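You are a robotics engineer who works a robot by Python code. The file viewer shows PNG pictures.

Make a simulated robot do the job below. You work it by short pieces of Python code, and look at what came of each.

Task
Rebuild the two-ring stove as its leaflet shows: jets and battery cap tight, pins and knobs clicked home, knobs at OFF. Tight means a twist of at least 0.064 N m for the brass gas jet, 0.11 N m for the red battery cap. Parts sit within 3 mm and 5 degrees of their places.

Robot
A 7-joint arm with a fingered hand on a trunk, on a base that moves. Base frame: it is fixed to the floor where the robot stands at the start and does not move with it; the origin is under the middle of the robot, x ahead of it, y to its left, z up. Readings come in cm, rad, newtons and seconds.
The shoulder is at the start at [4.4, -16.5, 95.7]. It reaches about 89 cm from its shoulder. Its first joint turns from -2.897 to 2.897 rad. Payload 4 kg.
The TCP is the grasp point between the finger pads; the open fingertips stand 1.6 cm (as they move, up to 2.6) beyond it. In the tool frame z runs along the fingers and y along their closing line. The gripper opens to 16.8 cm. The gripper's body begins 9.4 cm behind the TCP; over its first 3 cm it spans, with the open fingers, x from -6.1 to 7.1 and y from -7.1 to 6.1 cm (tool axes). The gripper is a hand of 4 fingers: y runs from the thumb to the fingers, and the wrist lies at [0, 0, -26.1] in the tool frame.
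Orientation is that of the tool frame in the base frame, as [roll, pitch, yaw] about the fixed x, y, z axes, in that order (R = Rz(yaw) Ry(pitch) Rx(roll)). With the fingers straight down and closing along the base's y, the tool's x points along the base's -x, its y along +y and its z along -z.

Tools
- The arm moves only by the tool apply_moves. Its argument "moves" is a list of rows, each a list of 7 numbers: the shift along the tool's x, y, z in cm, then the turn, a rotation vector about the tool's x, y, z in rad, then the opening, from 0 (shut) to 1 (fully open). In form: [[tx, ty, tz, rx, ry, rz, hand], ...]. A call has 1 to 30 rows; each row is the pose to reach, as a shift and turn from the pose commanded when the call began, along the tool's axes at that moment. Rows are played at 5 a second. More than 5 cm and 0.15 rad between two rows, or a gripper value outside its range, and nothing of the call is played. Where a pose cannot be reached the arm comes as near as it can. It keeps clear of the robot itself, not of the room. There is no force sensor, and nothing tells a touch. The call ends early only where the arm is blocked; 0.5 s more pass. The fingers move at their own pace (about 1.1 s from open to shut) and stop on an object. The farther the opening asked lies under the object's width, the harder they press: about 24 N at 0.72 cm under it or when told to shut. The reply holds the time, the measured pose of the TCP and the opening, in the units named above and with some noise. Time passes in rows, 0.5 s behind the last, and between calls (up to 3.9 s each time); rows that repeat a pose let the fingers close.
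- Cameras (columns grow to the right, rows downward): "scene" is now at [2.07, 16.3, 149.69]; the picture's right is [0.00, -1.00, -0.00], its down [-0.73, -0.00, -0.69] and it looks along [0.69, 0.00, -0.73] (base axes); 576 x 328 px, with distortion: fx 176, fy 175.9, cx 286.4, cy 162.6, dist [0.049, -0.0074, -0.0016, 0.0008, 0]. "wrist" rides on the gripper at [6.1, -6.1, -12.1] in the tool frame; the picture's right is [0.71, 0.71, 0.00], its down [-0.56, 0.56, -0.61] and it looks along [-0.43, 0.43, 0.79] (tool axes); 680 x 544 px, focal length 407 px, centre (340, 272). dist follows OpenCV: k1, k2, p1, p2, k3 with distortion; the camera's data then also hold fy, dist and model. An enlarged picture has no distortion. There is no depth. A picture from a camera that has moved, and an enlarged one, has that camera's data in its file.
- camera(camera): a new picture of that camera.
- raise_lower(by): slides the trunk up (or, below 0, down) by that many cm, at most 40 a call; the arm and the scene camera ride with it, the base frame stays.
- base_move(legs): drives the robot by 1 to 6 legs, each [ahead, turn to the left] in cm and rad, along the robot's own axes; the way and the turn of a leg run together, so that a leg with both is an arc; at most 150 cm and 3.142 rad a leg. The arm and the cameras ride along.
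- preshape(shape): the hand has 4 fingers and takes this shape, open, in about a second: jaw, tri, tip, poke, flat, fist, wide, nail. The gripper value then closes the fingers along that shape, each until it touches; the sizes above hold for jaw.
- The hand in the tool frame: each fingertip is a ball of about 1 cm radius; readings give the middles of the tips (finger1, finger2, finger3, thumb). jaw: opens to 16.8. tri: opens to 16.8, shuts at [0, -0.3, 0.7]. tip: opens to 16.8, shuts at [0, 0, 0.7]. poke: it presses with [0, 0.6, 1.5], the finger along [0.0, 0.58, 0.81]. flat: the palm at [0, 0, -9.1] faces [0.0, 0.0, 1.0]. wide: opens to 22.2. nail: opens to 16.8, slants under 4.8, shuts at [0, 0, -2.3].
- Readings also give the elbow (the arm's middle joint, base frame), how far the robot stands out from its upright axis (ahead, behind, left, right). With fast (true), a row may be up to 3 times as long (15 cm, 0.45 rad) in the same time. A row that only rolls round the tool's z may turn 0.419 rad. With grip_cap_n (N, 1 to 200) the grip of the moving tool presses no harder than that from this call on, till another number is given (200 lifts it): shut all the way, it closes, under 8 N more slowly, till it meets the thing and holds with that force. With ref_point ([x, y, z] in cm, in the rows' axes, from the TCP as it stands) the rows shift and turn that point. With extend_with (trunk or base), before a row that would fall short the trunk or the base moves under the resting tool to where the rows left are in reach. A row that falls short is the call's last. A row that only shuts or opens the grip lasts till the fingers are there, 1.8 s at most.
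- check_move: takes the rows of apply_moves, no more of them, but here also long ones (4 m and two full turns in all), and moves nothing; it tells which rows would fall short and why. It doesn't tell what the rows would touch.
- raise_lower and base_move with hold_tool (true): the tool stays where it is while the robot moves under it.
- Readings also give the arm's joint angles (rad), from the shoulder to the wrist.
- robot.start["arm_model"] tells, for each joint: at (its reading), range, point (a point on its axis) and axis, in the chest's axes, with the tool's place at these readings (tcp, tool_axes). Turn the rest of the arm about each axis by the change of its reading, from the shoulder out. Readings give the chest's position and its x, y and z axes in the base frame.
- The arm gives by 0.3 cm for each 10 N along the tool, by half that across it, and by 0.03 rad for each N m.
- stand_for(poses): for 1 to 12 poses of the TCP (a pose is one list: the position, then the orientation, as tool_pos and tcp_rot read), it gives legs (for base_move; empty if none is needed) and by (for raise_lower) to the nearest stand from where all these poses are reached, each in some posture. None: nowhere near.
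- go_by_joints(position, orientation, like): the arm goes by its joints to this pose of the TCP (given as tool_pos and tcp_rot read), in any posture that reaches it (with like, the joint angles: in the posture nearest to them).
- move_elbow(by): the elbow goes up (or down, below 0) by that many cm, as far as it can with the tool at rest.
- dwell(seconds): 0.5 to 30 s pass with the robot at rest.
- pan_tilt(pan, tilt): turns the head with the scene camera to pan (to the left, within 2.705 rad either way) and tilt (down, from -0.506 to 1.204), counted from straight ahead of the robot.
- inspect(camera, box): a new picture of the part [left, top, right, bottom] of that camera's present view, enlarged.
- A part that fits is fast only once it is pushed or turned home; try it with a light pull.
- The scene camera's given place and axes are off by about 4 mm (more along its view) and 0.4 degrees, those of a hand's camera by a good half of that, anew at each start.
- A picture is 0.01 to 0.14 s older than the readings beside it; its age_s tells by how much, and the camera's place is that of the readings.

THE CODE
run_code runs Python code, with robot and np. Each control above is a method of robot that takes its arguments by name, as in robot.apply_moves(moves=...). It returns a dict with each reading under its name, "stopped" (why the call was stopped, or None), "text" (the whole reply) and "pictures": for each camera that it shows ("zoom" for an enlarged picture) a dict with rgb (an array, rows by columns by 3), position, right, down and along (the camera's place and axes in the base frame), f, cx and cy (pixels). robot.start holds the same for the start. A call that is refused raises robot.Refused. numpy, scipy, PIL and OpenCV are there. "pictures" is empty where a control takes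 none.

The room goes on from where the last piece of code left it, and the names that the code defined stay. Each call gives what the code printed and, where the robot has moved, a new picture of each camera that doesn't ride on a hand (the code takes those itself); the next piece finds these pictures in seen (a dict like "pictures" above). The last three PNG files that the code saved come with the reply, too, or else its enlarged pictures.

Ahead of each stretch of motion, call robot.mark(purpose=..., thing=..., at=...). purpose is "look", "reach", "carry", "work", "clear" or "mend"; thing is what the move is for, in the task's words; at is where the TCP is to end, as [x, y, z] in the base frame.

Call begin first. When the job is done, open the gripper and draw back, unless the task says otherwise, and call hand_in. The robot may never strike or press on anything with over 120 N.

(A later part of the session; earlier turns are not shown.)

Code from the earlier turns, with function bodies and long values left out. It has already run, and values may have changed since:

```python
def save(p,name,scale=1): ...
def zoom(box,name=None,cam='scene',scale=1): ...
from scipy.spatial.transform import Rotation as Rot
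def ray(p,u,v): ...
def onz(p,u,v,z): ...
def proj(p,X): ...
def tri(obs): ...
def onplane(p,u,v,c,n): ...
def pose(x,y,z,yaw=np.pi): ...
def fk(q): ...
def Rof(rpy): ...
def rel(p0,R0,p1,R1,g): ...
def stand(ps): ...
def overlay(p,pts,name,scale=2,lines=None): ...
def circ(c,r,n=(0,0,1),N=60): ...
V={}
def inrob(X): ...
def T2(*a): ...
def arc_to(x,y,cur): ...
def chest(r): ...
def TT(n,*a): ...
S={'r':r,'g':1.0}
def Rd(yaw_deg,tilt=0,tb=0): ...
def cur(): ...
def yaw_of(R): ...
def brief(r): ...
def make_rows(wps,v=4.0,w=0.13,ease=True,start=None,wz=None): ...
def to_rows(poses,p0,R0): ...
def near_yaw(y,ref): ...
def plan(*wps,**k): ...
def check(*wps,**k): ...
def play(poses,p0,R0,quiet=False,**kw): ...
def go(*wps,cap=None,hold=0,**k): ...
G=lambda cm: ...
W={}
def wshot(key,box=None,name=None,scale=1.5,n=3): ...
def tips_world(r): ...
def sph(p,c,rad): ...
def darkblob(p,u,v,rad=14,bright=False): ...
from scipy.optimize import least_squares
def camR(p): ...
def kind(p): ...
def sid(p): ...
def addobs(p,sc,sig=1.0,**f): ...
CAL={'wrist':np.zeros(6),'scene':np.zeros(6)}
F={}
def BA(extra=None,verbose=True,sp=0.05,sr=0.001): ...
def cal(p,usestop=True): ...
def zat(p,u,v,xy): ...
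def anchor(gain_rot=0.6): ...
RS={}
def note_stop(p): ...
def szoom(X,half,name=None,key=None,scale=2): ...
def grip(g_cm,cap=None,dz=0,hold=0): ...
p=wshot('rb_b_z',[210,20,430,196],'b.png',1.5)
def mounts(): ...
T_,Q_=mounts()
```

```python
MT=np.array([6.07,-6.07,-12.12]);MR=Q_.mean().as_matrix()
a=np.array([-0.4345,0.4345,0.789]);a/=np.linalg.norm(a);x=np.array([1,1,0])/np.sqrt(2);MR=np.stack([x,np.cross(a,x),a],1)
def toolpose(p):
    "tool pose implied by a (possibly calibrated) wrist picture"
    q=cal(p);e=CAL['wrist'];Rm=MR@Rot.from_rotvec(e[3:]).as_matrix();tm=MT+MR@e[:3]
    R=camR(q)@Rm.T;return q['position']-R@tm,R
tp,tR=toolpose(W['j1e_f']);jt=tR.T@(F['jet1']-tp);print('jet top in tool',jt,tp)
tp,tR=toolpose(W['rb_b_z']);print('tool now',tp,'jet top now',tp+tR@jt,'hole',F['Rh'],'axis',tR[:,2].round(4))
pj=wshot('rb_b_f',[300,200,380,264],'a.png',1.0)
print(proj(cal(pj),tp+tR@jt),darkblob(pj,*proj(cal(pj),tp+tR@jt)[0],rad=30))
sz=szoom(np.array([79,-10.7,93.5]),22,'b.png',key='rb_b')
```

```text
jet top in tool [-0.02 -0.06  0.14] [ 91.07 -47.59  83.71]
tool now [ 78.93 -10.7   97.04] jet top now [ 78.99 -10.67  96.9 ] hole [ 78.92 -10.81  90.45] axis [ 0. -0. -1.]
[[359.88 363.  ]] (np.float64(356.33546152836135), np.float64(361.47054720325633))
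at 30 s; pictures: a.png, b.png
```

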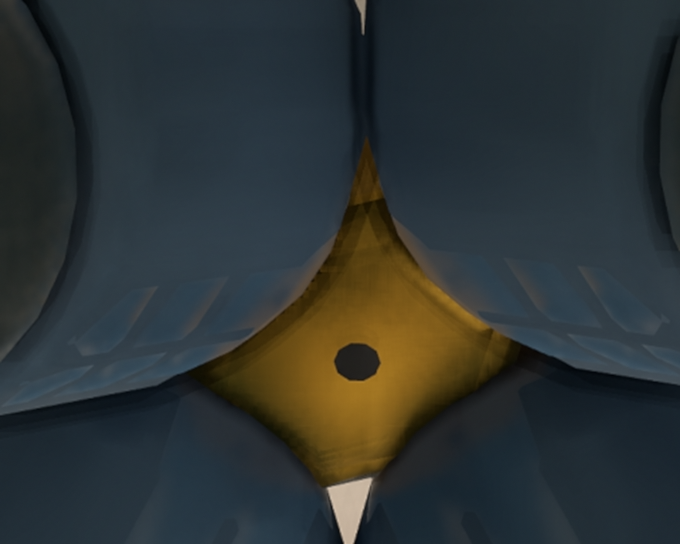

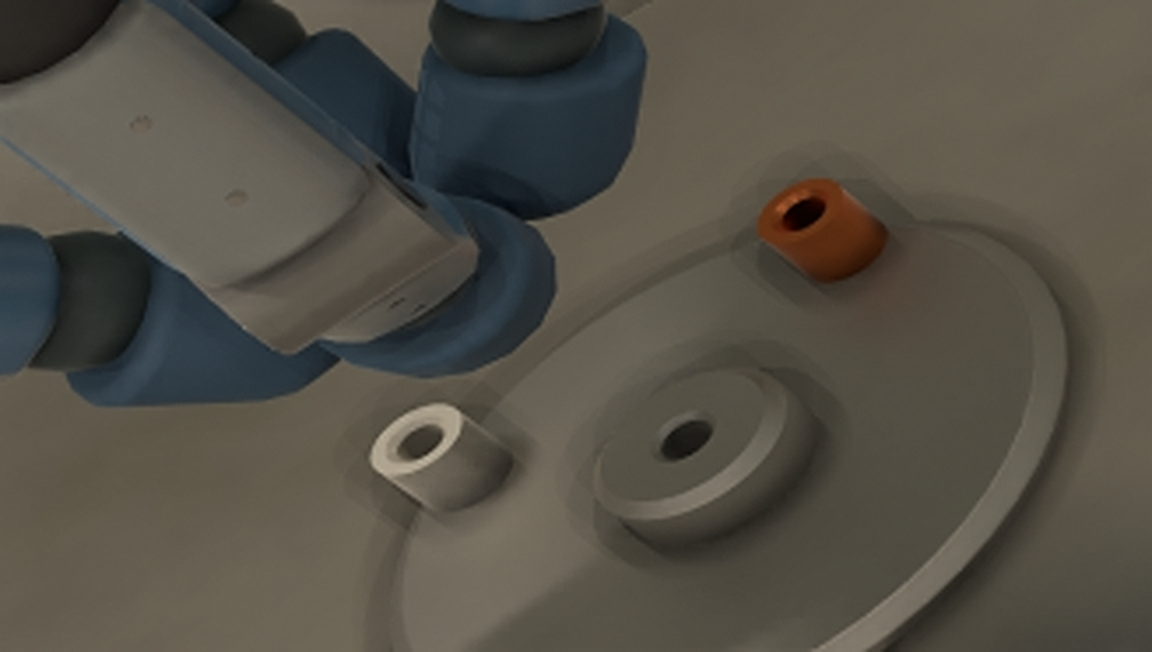

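```python
from scipy.ndimage import map_coordinates, gaussian_filter
def fitcirc(p,c,rad,dr=0.15,N=120,arc=None,tol=None,fixr=False,it=2,sign=0,seed=0):
    """fit a level circle at height c[2] to edges in picture p (taken as is); returns centre, radius, inlier share, points"""
    im=gaussian_filter(p['rgb'].astype(float),(0.8,0.8,0));H,Wd=im.shape[:2]
    c=np.array(c,float);rng=np.random.default_rng(seed);r0=rad
    pxcm=np.linalg.norm(proj(p,c+[.05,0,0])-proj(p,c-[.05,0,0]))*10
    pxcm=max(pxcm,np.linalg.norm(proj(p,c+[0,.05,0])-proj(p,c-[0,.05,0]))*10)
    tol=tol or max(1.0/pxcm,0.008)
    for k in range(it):
        t=np.linspace(0,2*np.pi,N,endpoint=False) if arc is None else np.radians(np.linspace(arc[0],arc[1],N))
        M=int(max(15,2*dr*pxcm*2));rs=np.linspace(rad-dr,rad+dr,M)
        X=c+np.stack([np.outer(np.cos(t),rs),np.outer(np.sin(t),rs),np.zeros((N,M))],-1)
        uv=proj(p,X.reshape(-1,3));ok=((uv[:,0]>1)&(uv[:,0]<Wd-2)&(uv[:,1]>1)&(uv[:,1]<H-2)).reshape(N,M).all(1)
        val=np.stack([map_coordinates(im[...,ch],[uv[:,1],uv[:,0]],order=1,mode='nearest') for ch in range(3)],-1).reshape(N,M,3)
        gd=np.gradient(val,axis=1);g=np.linalg.norm(gd,axis=2)
        if sign: g=g*(np.sign(gd.sum(2))==sign)
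        pts=[];wt=[];ai=[]
        for i in np.where(ok)[0]:
            pk=[j for j in range(1,M-1) if g[i,j]>=g[i,j-1] and g[i,j]>g[i,j+1] and g[i,j]>0.35*g[i].max() and g[i,j]>0.25]
            for j in sorted(pk,key=lambda j:-g[i,j])[:3]:
                den=g[i,j-1]-2*g[i,j]+g[i,j+1];o=0.5*(g[i,j-1]-g[i,j+1])/den if den else 0
                rr=rs[j]+o*(rs[1]-rs[0]);pts.append(c[:2]+rr*np.array([np.cos(t[i]),np.sin(t[i])]));wt.append(np.sqrt(g[i,j]/g[i].max()));ai.append(i)
        pts=np.array(pts);wt=np.array(wt);best=(-1,None)
        for _ in range(600):
            q=pts[rng.choice(len(pts),3,replace=False)]
            try: s=np.linalg.solve(np.c_[2*q,np.ones(3)],(q**2).sum(1))
            except Exception: continue
            cc=s[:2];r2=s[2]+cc@cc
            if r2<=0: continue
            rr=np.sqrt(r2)
            if abs(rr-r0)>(0.03+0.015*r0 if fixr else dr) or np.linalg.norm(cc-c[:2])>dr*1.2: continue
            sc=(wt*(np.abs(np.linalg.norm(pts-cc,axis=1)-rr)<tol)).sum()
            if sc>best[0]: best=(sc,cc,rr)
        cc,rr=best[1:]
        for _ in range(3):
            inl=np.abs(np.linalg.norm(pts-cc,axis=1)-rr)<tol*1.3
            s=least_squares(lambda x:np.r_[np.linalg.norm(pts[inl]-x[:2],axis=1)-x[2],(x[2]-r0)*(3 if fixr else 0)],np.r_[cc,rr]).x;cc,rr=s[:2],s[2]
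        c=np.r_[cc,c[2]];rad=rr;dr=max(dr*0.5,3*tol)
    return c,rad,inl.sum()/N,np.c_[pts[inl],np.full(inl.sum(),c[2])]
def addcirc(p,n,rad,c=None,sig=0.7,**k):
    q=cal(p);c,rr,sh,pts=fitcirc(q,F[n] if c is None else c,rad,**k)
    u,v=proj(q,c)[0];addobs(p,1,sig,**{n:(u,v)});print(n,'fit',np.round(c,3).tolist(),'r %.3f share %.2f'%(rr,sh));return pts
q=cal(W['rb_b_z'])
for n,rad in (('Rw',0.6),('Rr',0.6),('Rh',0.43),('Rh',1.1)):
    c,rr,sh,pts=fitcirc(q,F[n],rad,dr=0.1);print(n,c-F[n],rr,sh)
def shift(d,yaw=None,g=None,v=1.5,**k):
    p0=S['cmd'][0];return go((p0+np.array(d,float),S['yaw'] if yaw is None else yaw,S['g'] if g is None else g),v=v,**k)
r=shift([-0.07,-0.14,-3.7])
p=wshot('rb_c',name='a.png');note_stop(p)
p=wshot('rb_c_z',[210,70,450,262],'b.png',1.5)
```

```text
Rw [0.   0.01 0.  ] 0.599461232788317 1.0
Rr [-0.01  0.01  0.  ] 0.5967193810357904 1.0
Rh [0. 0. 0.] 0.4368696279704451 1.0
Rh [0. 0. 0.] 1.0990393767069238 0.8083333333333333
t 30.7 tcp [79.07, -11.0, 93.23] rot [-3.14, -0.001, -1.395] yaw 280.1 w 0.99 stopped None
  q [0.716, -1.094, 1.023, 0.731, 0.0, 1.386, -2.641] chest [16.7, -39.24, 110.29] shoulder [ 37.59 -44.24] elbow [56.31, -28.81, 120.95]
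  tips [[1.52, -0.07, 0.68], [0.05, 1.39, 0.52], [-1.5, -0.01, 0.54], [-0.03, -1.24, 0.61]]
at 31 s; pictures: scene, a.png, b.png
```

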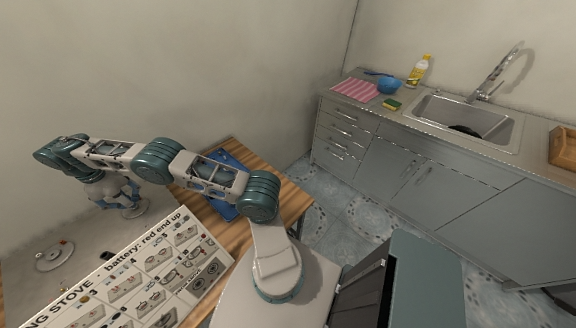

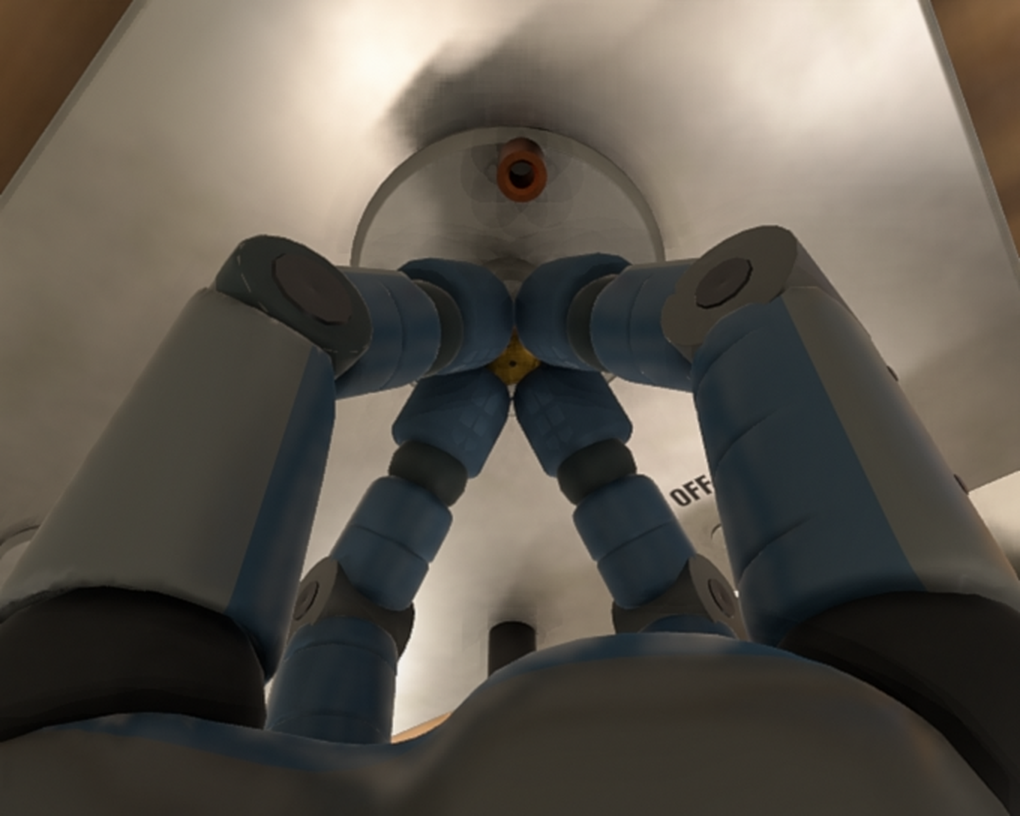

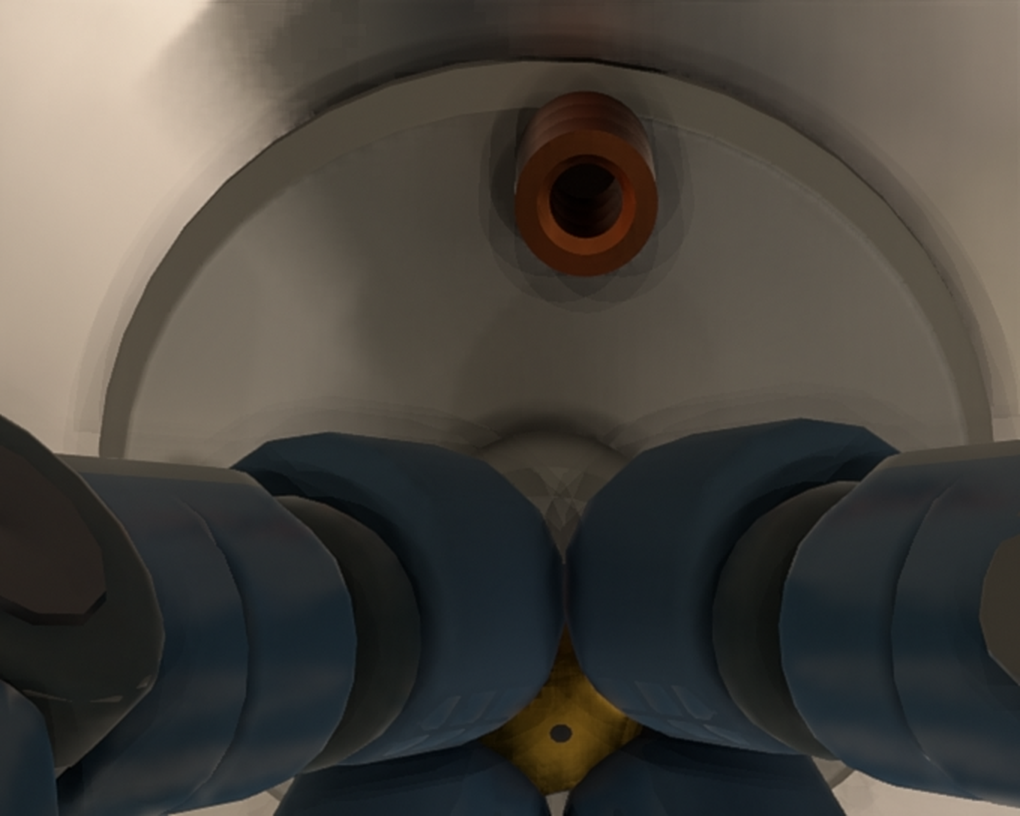

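```python
def locate(p,circles,show=None,fixz=False,wz=0.06,**k):
    """shift the picture's camera so that known level circles fit; returns the corrected picture"""
    q=cal(p,usestop=False);dirs=[];fits=[]
    for c,rad,*o in circles:
        kk=dict(k);kk.update(o[0] if o else {})
        cc,rr,sh,pts=fitcirc(q,c,rad,**kk);print('   circ',np.round(c,2),'d',np.round(cc-c,3)[:2],'r %.3f/%.3f share %.2f'%(rr,rad,sh))
        dirs.append((np.array(c,float),rad,pts-q['position']));fits.append(pts)
    def res(t):
        o=q['position']+t;out=[]
        for c,rad,D in dirs:
            X=o+D*((c[2]-o[2])/D[:,2:]);out.append((np.linalg.norm(X[:,:2]-c[:2],axis=1)-rad)/0.008/np.sqrt(max(1,len(D)/20)))
        return np.r_[np.concatenate(out),t[2]/(1e-4 if fixz else wz)]
    t=least_squares(res,np.zeros(3)).x
    if show: overlay(q,fits,show,1.5)
    q['position']=q['position']+t;print('   shift',np.round(t,3).tolist());return q
def tool_of(q):
    e=CAL['wrist'];Rm=MR@Rot.from_rotvec(e[3:]).as_matrix();tm=MT+MR@e[:3]
    R=camR(q)@Rm.T;return q['position']-R@tm,R
q=cal(W['rb_b_z'])
for z in (89.0,89.2,89.4):
    c,rr,sh,pts=fitcirc(q,[F['Rh'][0],F['Rh'][1],z],4.7,dr=0.2,arc=(-140,50));print(z,c-F['Rh'],rr,sh)
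for z in (88.6,88.8):
    c,rr,sh,pts=fitcirc(q,[F['Rh'][0],F['Rh'][1],z],5.0,dr=0.15,arc=(-140,50));print(z,c-F['Rh'],rr,sh)
overlay(q,[pts],'a.png',1.5)
q=locate(W['rb_c_z'],[(F['Rr'],0.598)],show='b.png',dr=0.25)
tp,tR=tool_of(q);print(tp,'jet',tp+tR@jt,'hole',F['Rh'],tR[:,2].round(4).tolist())
```

```text
89.0 [-0.03  0.04 -1.45] 4.604787399503362 0.7416666666666667
89.2 [ 0.02 -0.01 -1.25] 4.5751155369439775 0.75
89.4 [ 0.02 -0.01 -1.05] 4.603120308467384 0.5416666666666666
88.6 [-0.08  0.12 -1.85] 4.944935003571584 0.525
88.8 [-0.02  0.08 -1.65] 4.8997209624100515 0.55
   circ [ 81.86 -13.31  90.65] d [0.14 0.08] r 0.592/0.598 share 1.01
   shift [-0.115, -0.094, 0.102]
[ 78.95 -11.09  93.25] jet [ 79.01 -11.06  93.11] hole [ 78.92 -10.81  90.45] [0.0007, 0.0007, -1.0]
at 31 s; pictures: a.png, b.png
```

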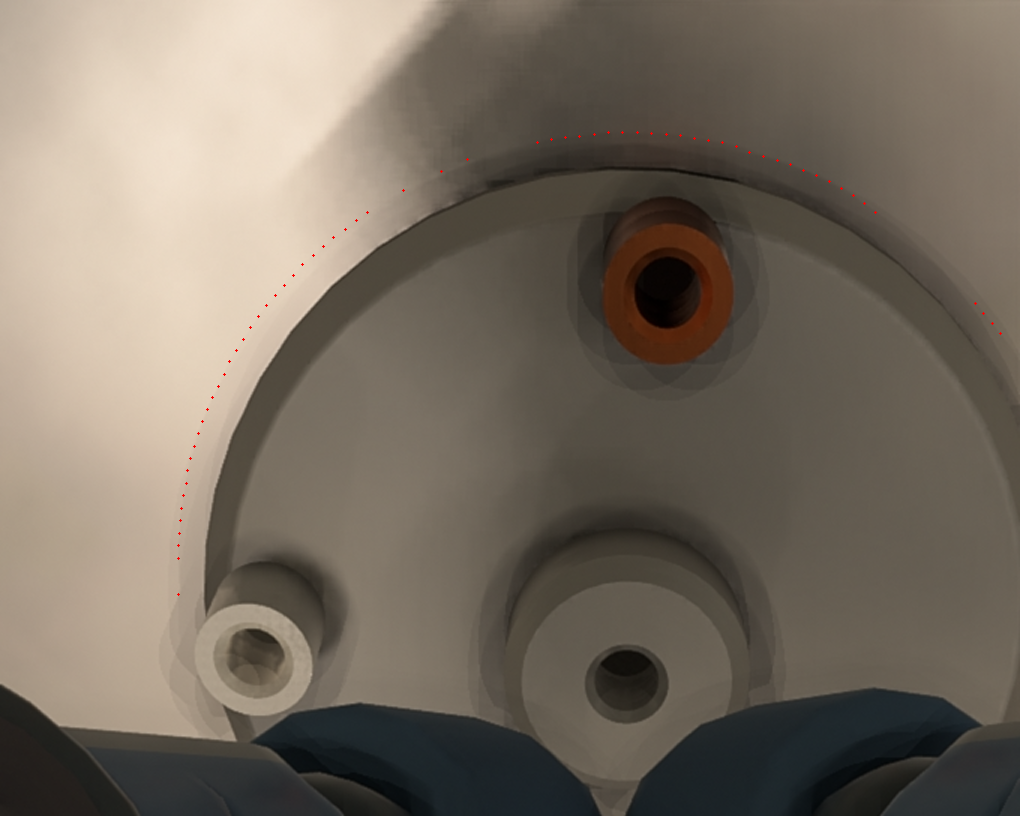

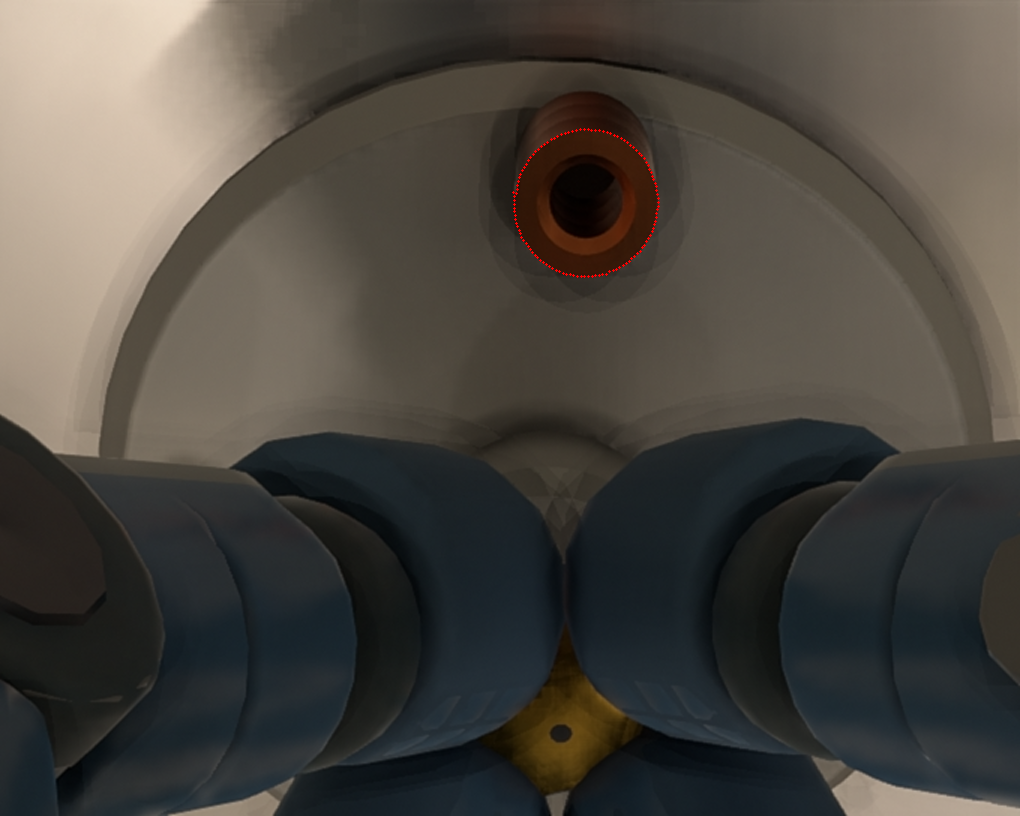

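```python
PLR=(np.r_[F['Rh'][:2],89.13],4.585,dict(arc=(-130,50),dr=0.2,fixr=True))
r=shift([-0.09,0.25,-0.35])
def look(key,circles,box=(210,70,450,262),show='b.png',**k):
    p=wshot(key,box,n=2);note_stop(p);q=locate(p,circles,show=show,dr=0.25,**k);tp,tR=tool_of(q)
    print('   tool',np.round(tp,3).tolist(),'axis',tR[:,2].round(4).tolist(),'cmd',S['cmd'][0].round(2));return q,tp,tR
q,tp,tR=look('rb_d',[(F['Rr'],0.598),PLR]);print('jet-hole',tp+tR@jt-F['Rh'])
```

```text
t 31.3 tcp [78.75, -10.8, 92.8] rot [-3.14, -0.001, -1.395] yaw 280.1 w 0.99 stopped None
  q [0.716, -1.101, 1.026, 0.737, 0.002, 1.377, -2.635] chest [16.69, -39.24, 110.29] shoulder [ 37.59 -44.24] elbow [56.38, -28.86, 120.92]
  tips [[1.52, -0.07, 0.68], [0.05, 1.39, 0.52], [-1.5, -0.01, 0.54], [-0.03, -1.24, 0.61]]
   circ [ 81.86 -13.31  90.65] d [0.07 0.07] r 0.596/0.598 share 0.99
   circ [ 78.92 -10.81  89.13] d [0.08 0.06] r 4.588/4.585 share 0.82
   shift [-0.081, -0.058, -0.036]
   tool [78.761, -10.852, 92.897] axis [0.0014, 0.0006, -1.0] cmd [ 78.69 -10.69  93.15]
jet-hole [-0.1  -0.01  2.31]
at 31 s; pictures: scene, b.png
```

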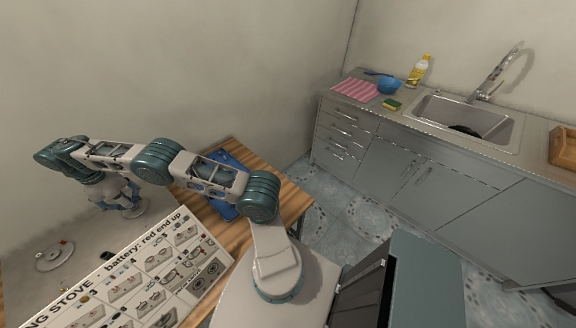

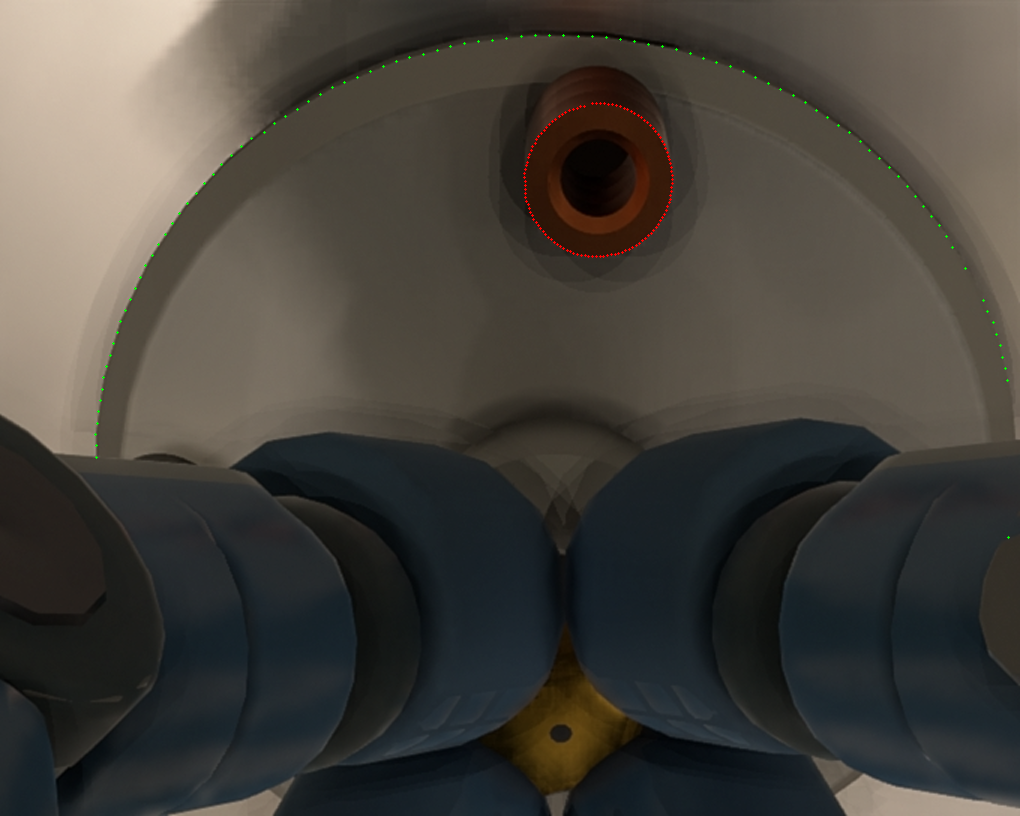

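```python
p0=S['cmd'][0].copy()
r=go((p0+[0.07,0,-0.25],280,0),(p0+[0.07,0,-0.8],280,0),v=0.3,ease=False)
q,tp,tR=look('rb_e',[(F['Rr'],0.598),PLR]);print('jet-hole',tp+tR@jt-F['Rh'])
def jetpix(key,name=None):
    pj=wshot(key,[300,200,380,264],name,1.0,n=2);u,v=darkblob(pj,356,362,rad=45);print('   jet pixel',round(u,1),round(v,1));return pj
jetpix('rb_e_f','a.png');
```

```text
t 32.0 tcp [78.88, -10.76, 92.13] rot [-3.14, -0.001, -1.399] yaw 279.8 w 0.99 stopped None
  q [0.714, -1.1, 1.037, 0.74, 0.0, 1.365, -2.635] chest [16.68, -39.26, 110.29] shoulder [ 37.59 -44.24] elbow [56.58, -28.7, 120.35]
  tips [[1.52, -0.07, 0.68], [0.05, 1.39, 0.52], [-1.36, 0.04, 0.59], [-0.03, -1.24, 0.61]]
   circ [ 81.86 -13.31  90.65] d [0.11 0.05] r 0.592/0.598 share 1.00
   circ [ 78.92 -10.81  89.13] d [0.12 0.04] r 4.576/4.585 share 0.78
   shift [-0.107, -0.055, 0.042]
   tool [78.832, -10.82, 92.223] axis [0.0023, -0.0005, -1.0] cmd [ 78.76 -10.69  92.35]
jet-hole [-0.03  0.02  1.63]
   jet pixel 359.8 361.8
at 32 s; pictures: scene, b.png, a.png
```

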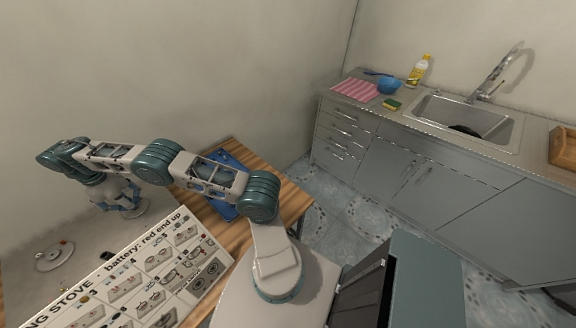

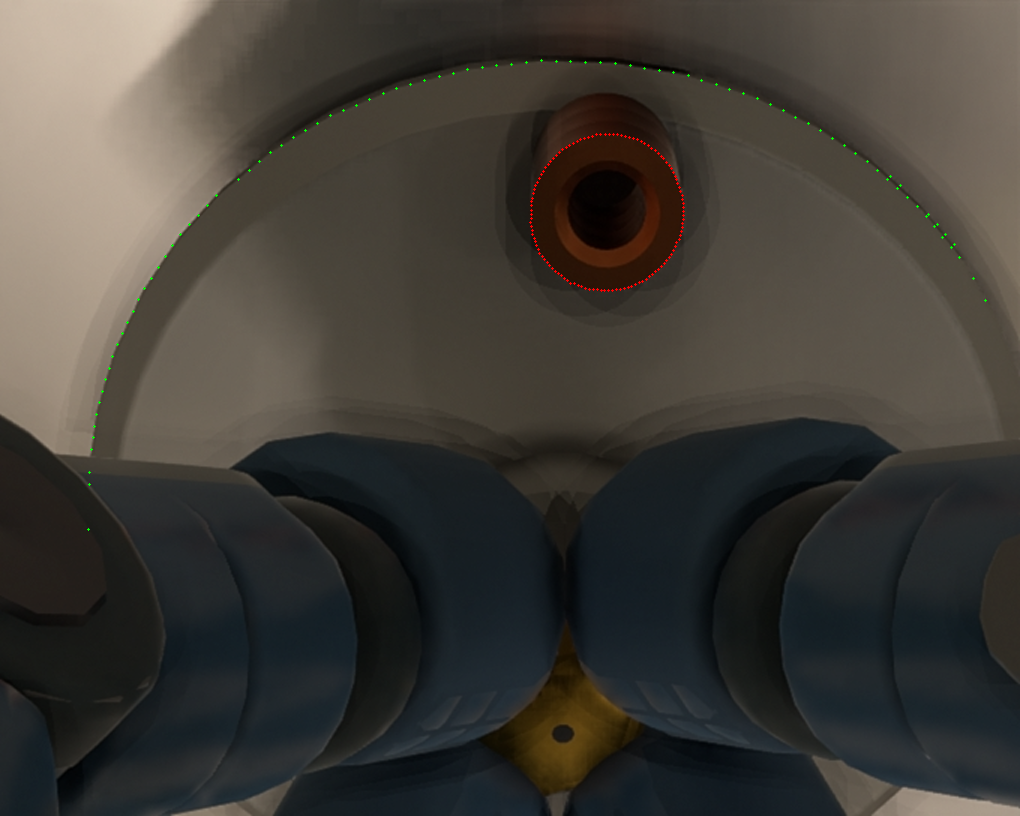

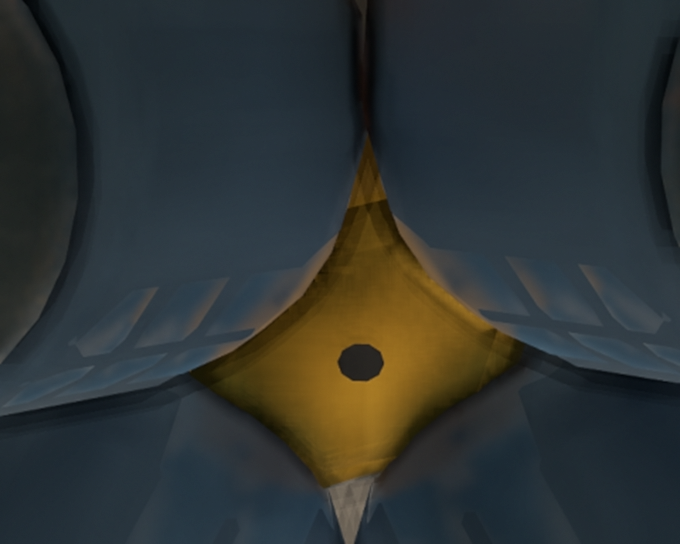

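```python
r=shift([0,0,-0.25])
q,tp,tR=look('rb_f',[(F['Rr'],0.598),PLR]);print('jet-hole',tp+tR@jt-F['Rh'])
jetpix('rb_f_f','a.png');
```

```text
t 32.4 tcp [78.88, -10.77, 92.1] rot [-3.138, 0.001, -1.399] yaw 279.8 w 1.04 stopped None
  q [0.717, -1.103, 1.037, 0.742, 0.002, 1.36, -2.637] chest [16.67, -39.26, 110.3] shoulder [ 37.56 -44.29] elbow [56.39, -28.99, 120.56]
  tips [[1.52, -0.07, 0.68], [0.05, 1.39, 0.52], [-1.36, 0.04, 0.59], [-0.03, -1.24, 0.61]]
   circ [ 81.86 -13.31  90.65] d [0.12 0.05] r 0.592/0.598 share 1.00
   circ [ 78.92 -10.81  89.13] d [0.13 0.04] r 4.574/4.585 share 0.76
   shift [-0.111, -0.054, 0.052]
   tool [78.832, -10.829, 92.203] axis [0.0045, 0.0007, -1.0] cmd [ 78.76 -10.69  92.1 ]
jet-hole [-0.03  0.01  1.61]
   jet pixel 356.5 363.2
at 32 s; pictures: scene, b.png, a.png
```

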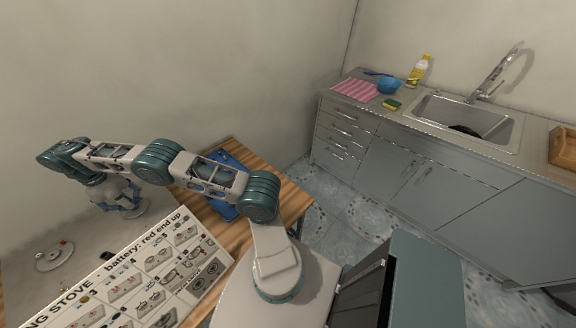

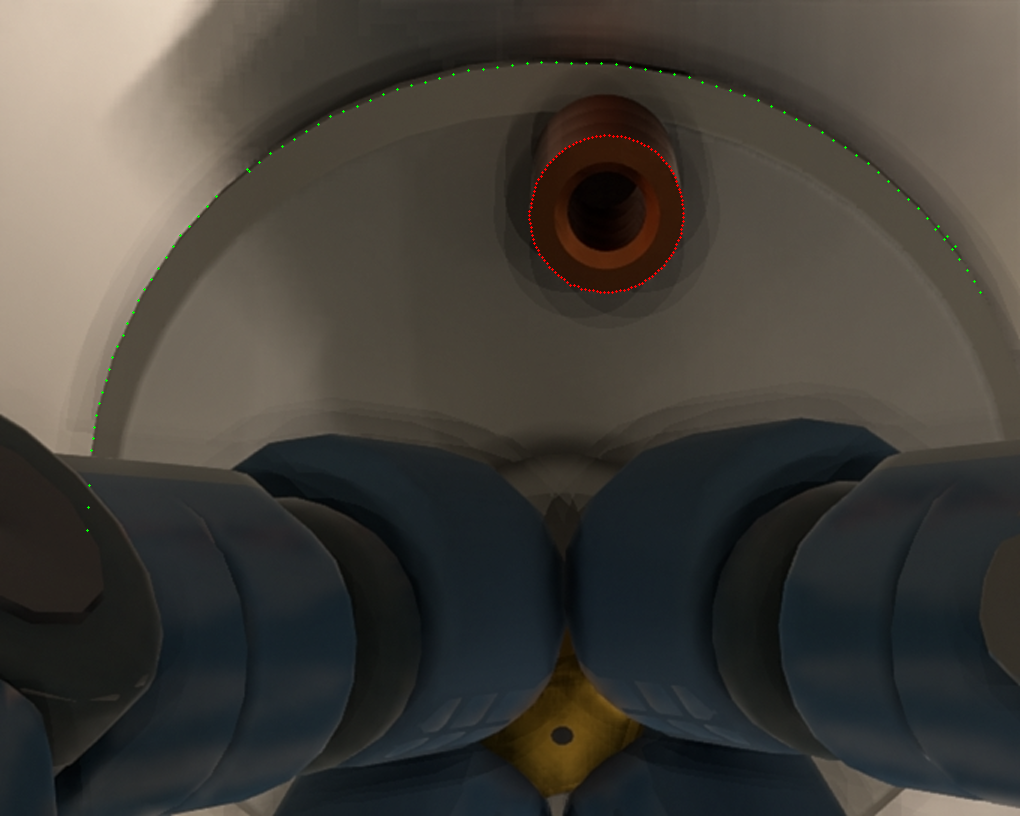

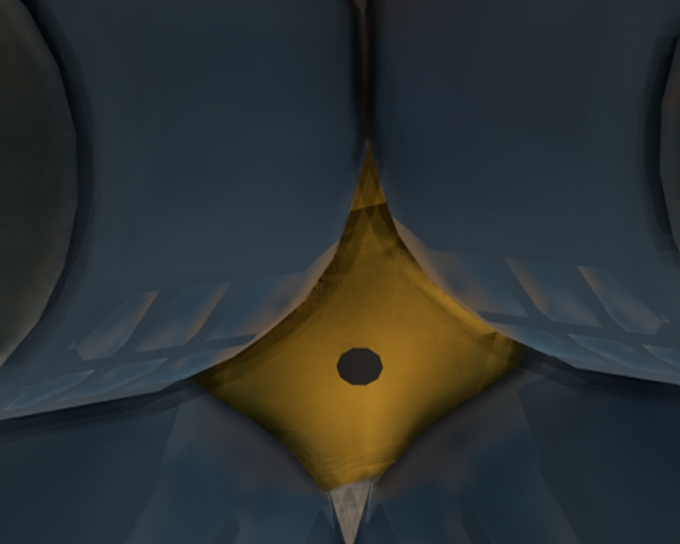

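```python
def roll(deg,w=0.3,cap=None,g=None):
    "clockwise seen from above for deg>0; pure roll about the tool axis"
    n=max(1,int(np.ceil(abs(np.radians(deg))/w)));g=S['g'] if g is None else g
    rows=[[0,0,0,0,0,float(np.radians(deg)*(i+1)/n),g] for i in range(n)]
    r=robot.apply_moves(moves=rows,**({'grip_cap_n':cap} if cap else {}));S['r']=r;S['g']=g
    p0,R0=S['cmd'];S['cmd']=(p0,R0@Rot.from_rotvec([0,0,np.radians(deg)]).as_matrix());S['yaw']-=deg
    if r['stopped'] or 'short' in r['text']: print('!!',r['text'])
    brief(r);return r
robot.mark(purpose='work',thing='brass gas jet',at=[78.85,-10.8,92.0])
r=roll(170)
p=wshot('rb_g',name='c.png');note_stop(p)
jetpix('rb_g_f','a.png');
q,tp,tR=look('rb_g_z',[(PLR[0],PLR[1],dict(arc=(70,240),dr=0.35,fixr=True))]);print('jet-hole',tp+tR@jt-F['Rh'])
```

```text
t 34.8 tcp [78.92, -10.77, 92.1] rot [3.14, 0.004, 1.918] yaw 109.9 w 1.08 stopped None
  q [0.689, -1.075, 1.014, 0.801, 0.017, 1.326, 0.318] chest [16.68, -39.25, 110.88] shoulder [ 37.76 -43.84] elbow [56.35, -28.77, 121.79]
  tips [[1.52, -0.07, 0.68], [0.05, 1.39, 0.52], [-1.48, -0.04, 0.65], [-0.03, -1.24, 0.61]]
   jet pixel 354.5 368.0
   circ [ 78.92 -10.81  89.13] d [-0.19 -0.03] r 4.583/4.585 share 0.82
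   shift [0.189, 0.035, 0.014]
   tool [79.002, -10.754, 92.168] axis [0.0034, -0.002, -1.0] cmd [ 78.76 -10.69  92.1 ]
jet-hole [0.03 0.01 1.58]
at 35 s; pictures: scene, c.png, a.png, b.png
```

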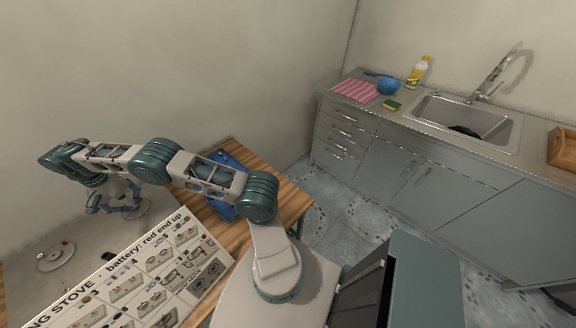

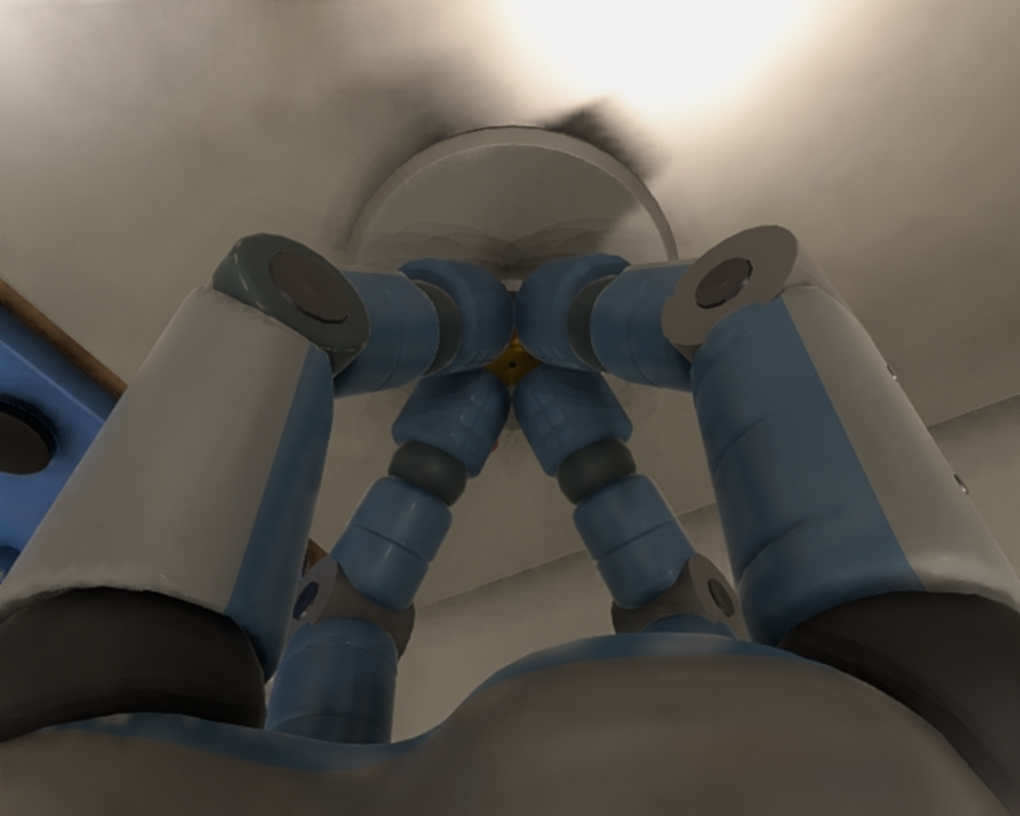

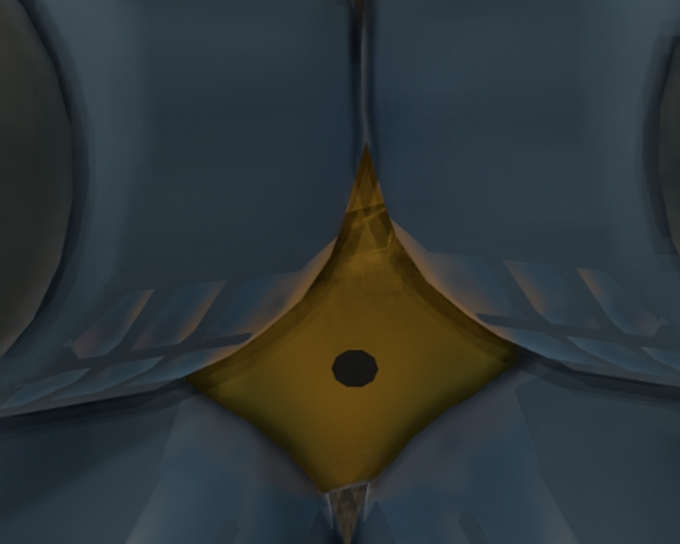

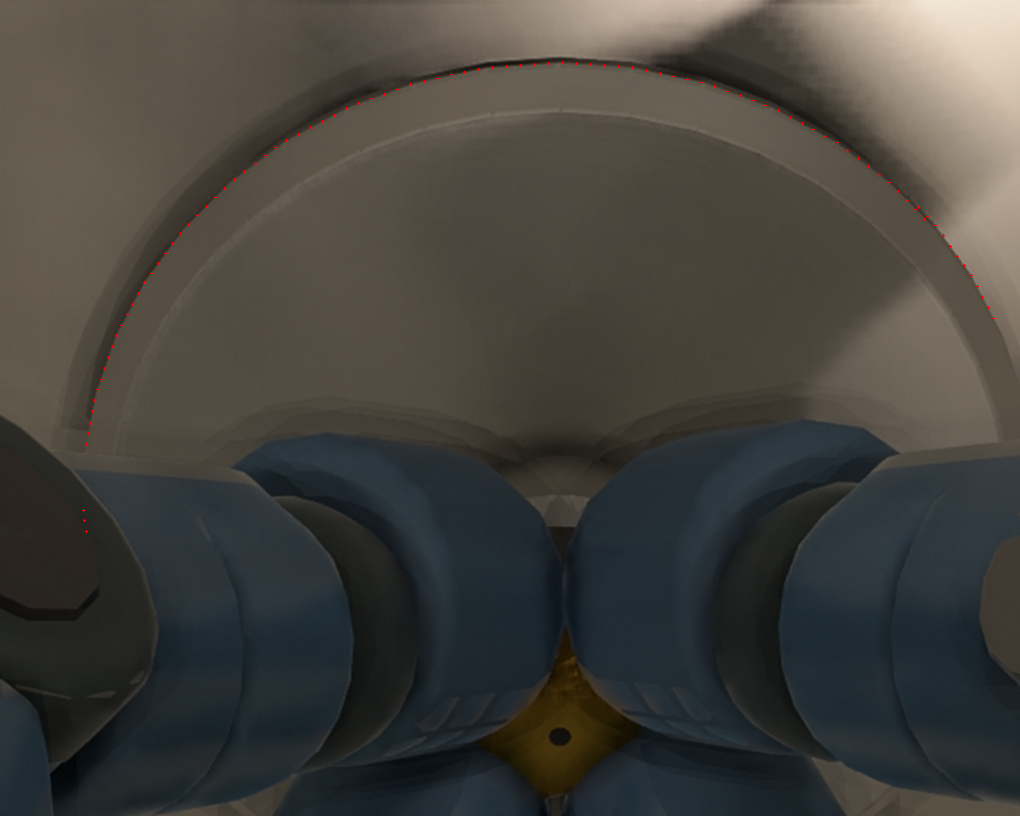

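```python
r=roll(145)
jetpix('rb_h_f','a.png');
def arcfor(yaw,half=85): 
    b=yaw-135+180;return (b-half,b+half)
q,tp,tR=look('rb_h_z',[(PLR[0],PLR[1],dict(arc=arcfor(S['yaw']),dr=0.35,fixr=True))]);print('jet-hole',tp+tR@jt-F['Rh'])
```

```text
t 37.0 tcp [78.95, -10.75, 92.06] rot [-3.14, -0.004, -0.614] yaw 324.8 w 1.09 stopped None
  q [0.627, -0.998, 0.951, 0.911, 0.009, 1.279, 2.845] chest [16.66, -39.13, 110.62] shoulder [ 38.1  -42.76] elbow [56.4, -28.35, 123.0]
  tips [[1.52, -0.07, 0.68], [0.05, 1.39, 0.52], [-1.38, -0.04, 0.64], [-0.03, -1.24, 0.61]]
   jet pixel 363.3 361.2
   circ [ 78.92 -10.81  89.13] d [0.05 0.1 ] r 4.574/4.585 share 0.65
   shift [-0.012, -0.105, 0.135]
   tool [78.849, -10.87, 92.168] axis [0.0024, -0.0017, -1.0] cmd [ 78.76 -10.69  92.1 ]
jet-hole [-0.05  0.    1.58]
at 37 s; pictures: scene, a.png, b.png
```

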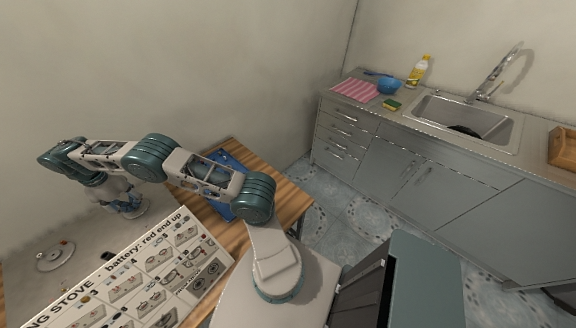

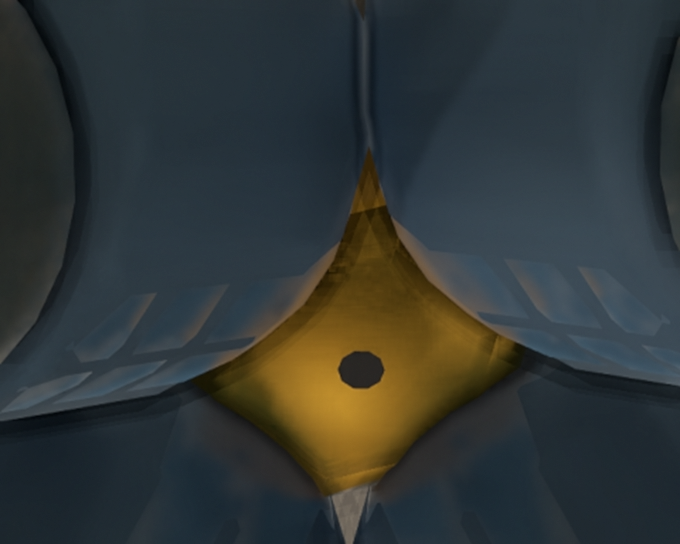

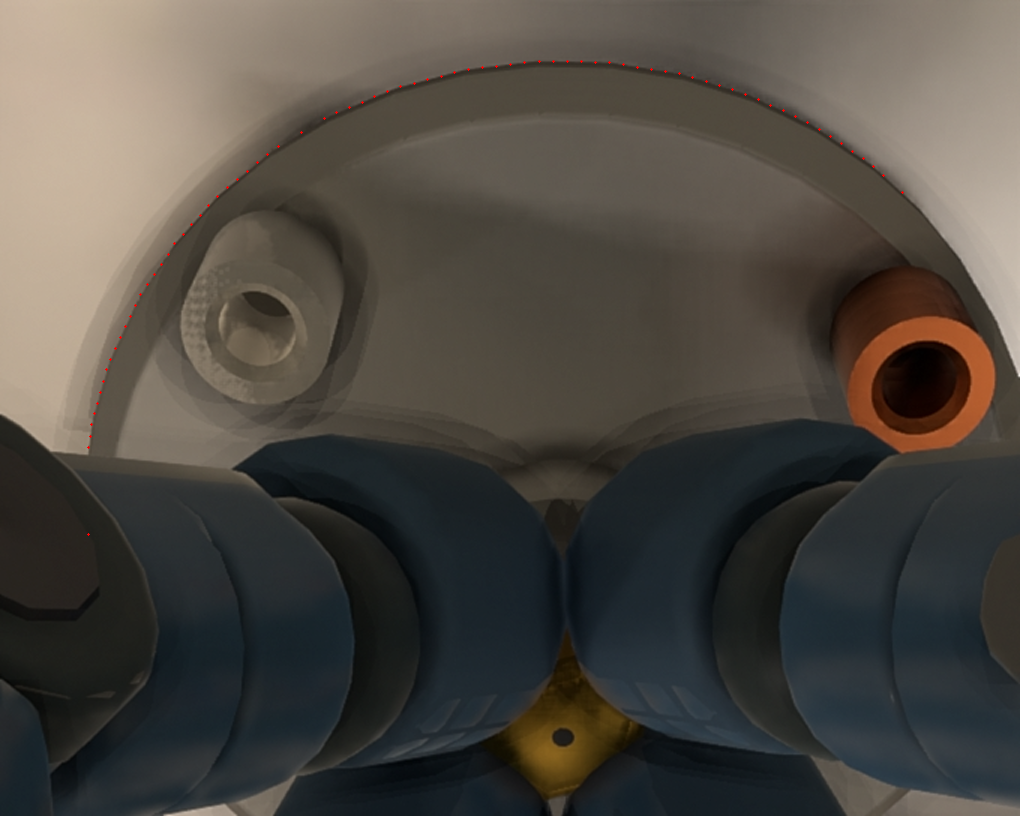

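```python
p0,R0=S['cmd']
r=play([(p0+[0,0,0.35],R0,0),(p0+[0,0,0.35],R0,G(2.7)),(p0+[0,0,0.8],R0,G(2.7))],p0,R0)
q,tp,tR=look('rb_i_z',[(F['Rr'],0.598),(F['Rw'],0.598)],box=(220,90,460,282))
pj=wshot('rb_i_f',[295,185,385,257],'a.png',1.5)
sz=szoom(np.array([78.9,-10.8,91]),14,'c.png',key='rb_i')
```

```text
t 38.6 tcp [78.71, -10.77, 92.64] rot [3.14, -0.001, -0.61] yaw 325.0 w 2.78 stopped None
  q [0.628, -1.004, 0.935, 0.918, 0.009, 1.288, 2.845] chest [16.68, -39.11, 110.62] shoulder [ 38.11 -42.75] elbow [56.4, -28.36, 123.0]
  tips [[2.27, -0.02, 0.77], [0.03, 2.29, 0.57], [-2.26, -0.06, 0.68], [0.03, -2.23, 0.62]]
   circ [ 81.86 -13.31  90.65] d [-0.11  0.12] r 0.596/0.598 share 0.67
   circ [81.41 -7.9  90.69] d [-0.09  0.11] r 0.598/0.598 share 0.82
   shift [0.102, -0.114, 0.012]
   tool [78.647, -10.95, 92.716] axis [0.0001, -0.003, -1.0] cmd [ 78.76 -10.69  92.9 ]
at 39 s; pictures: scene, b.png, a.png, c.png
```

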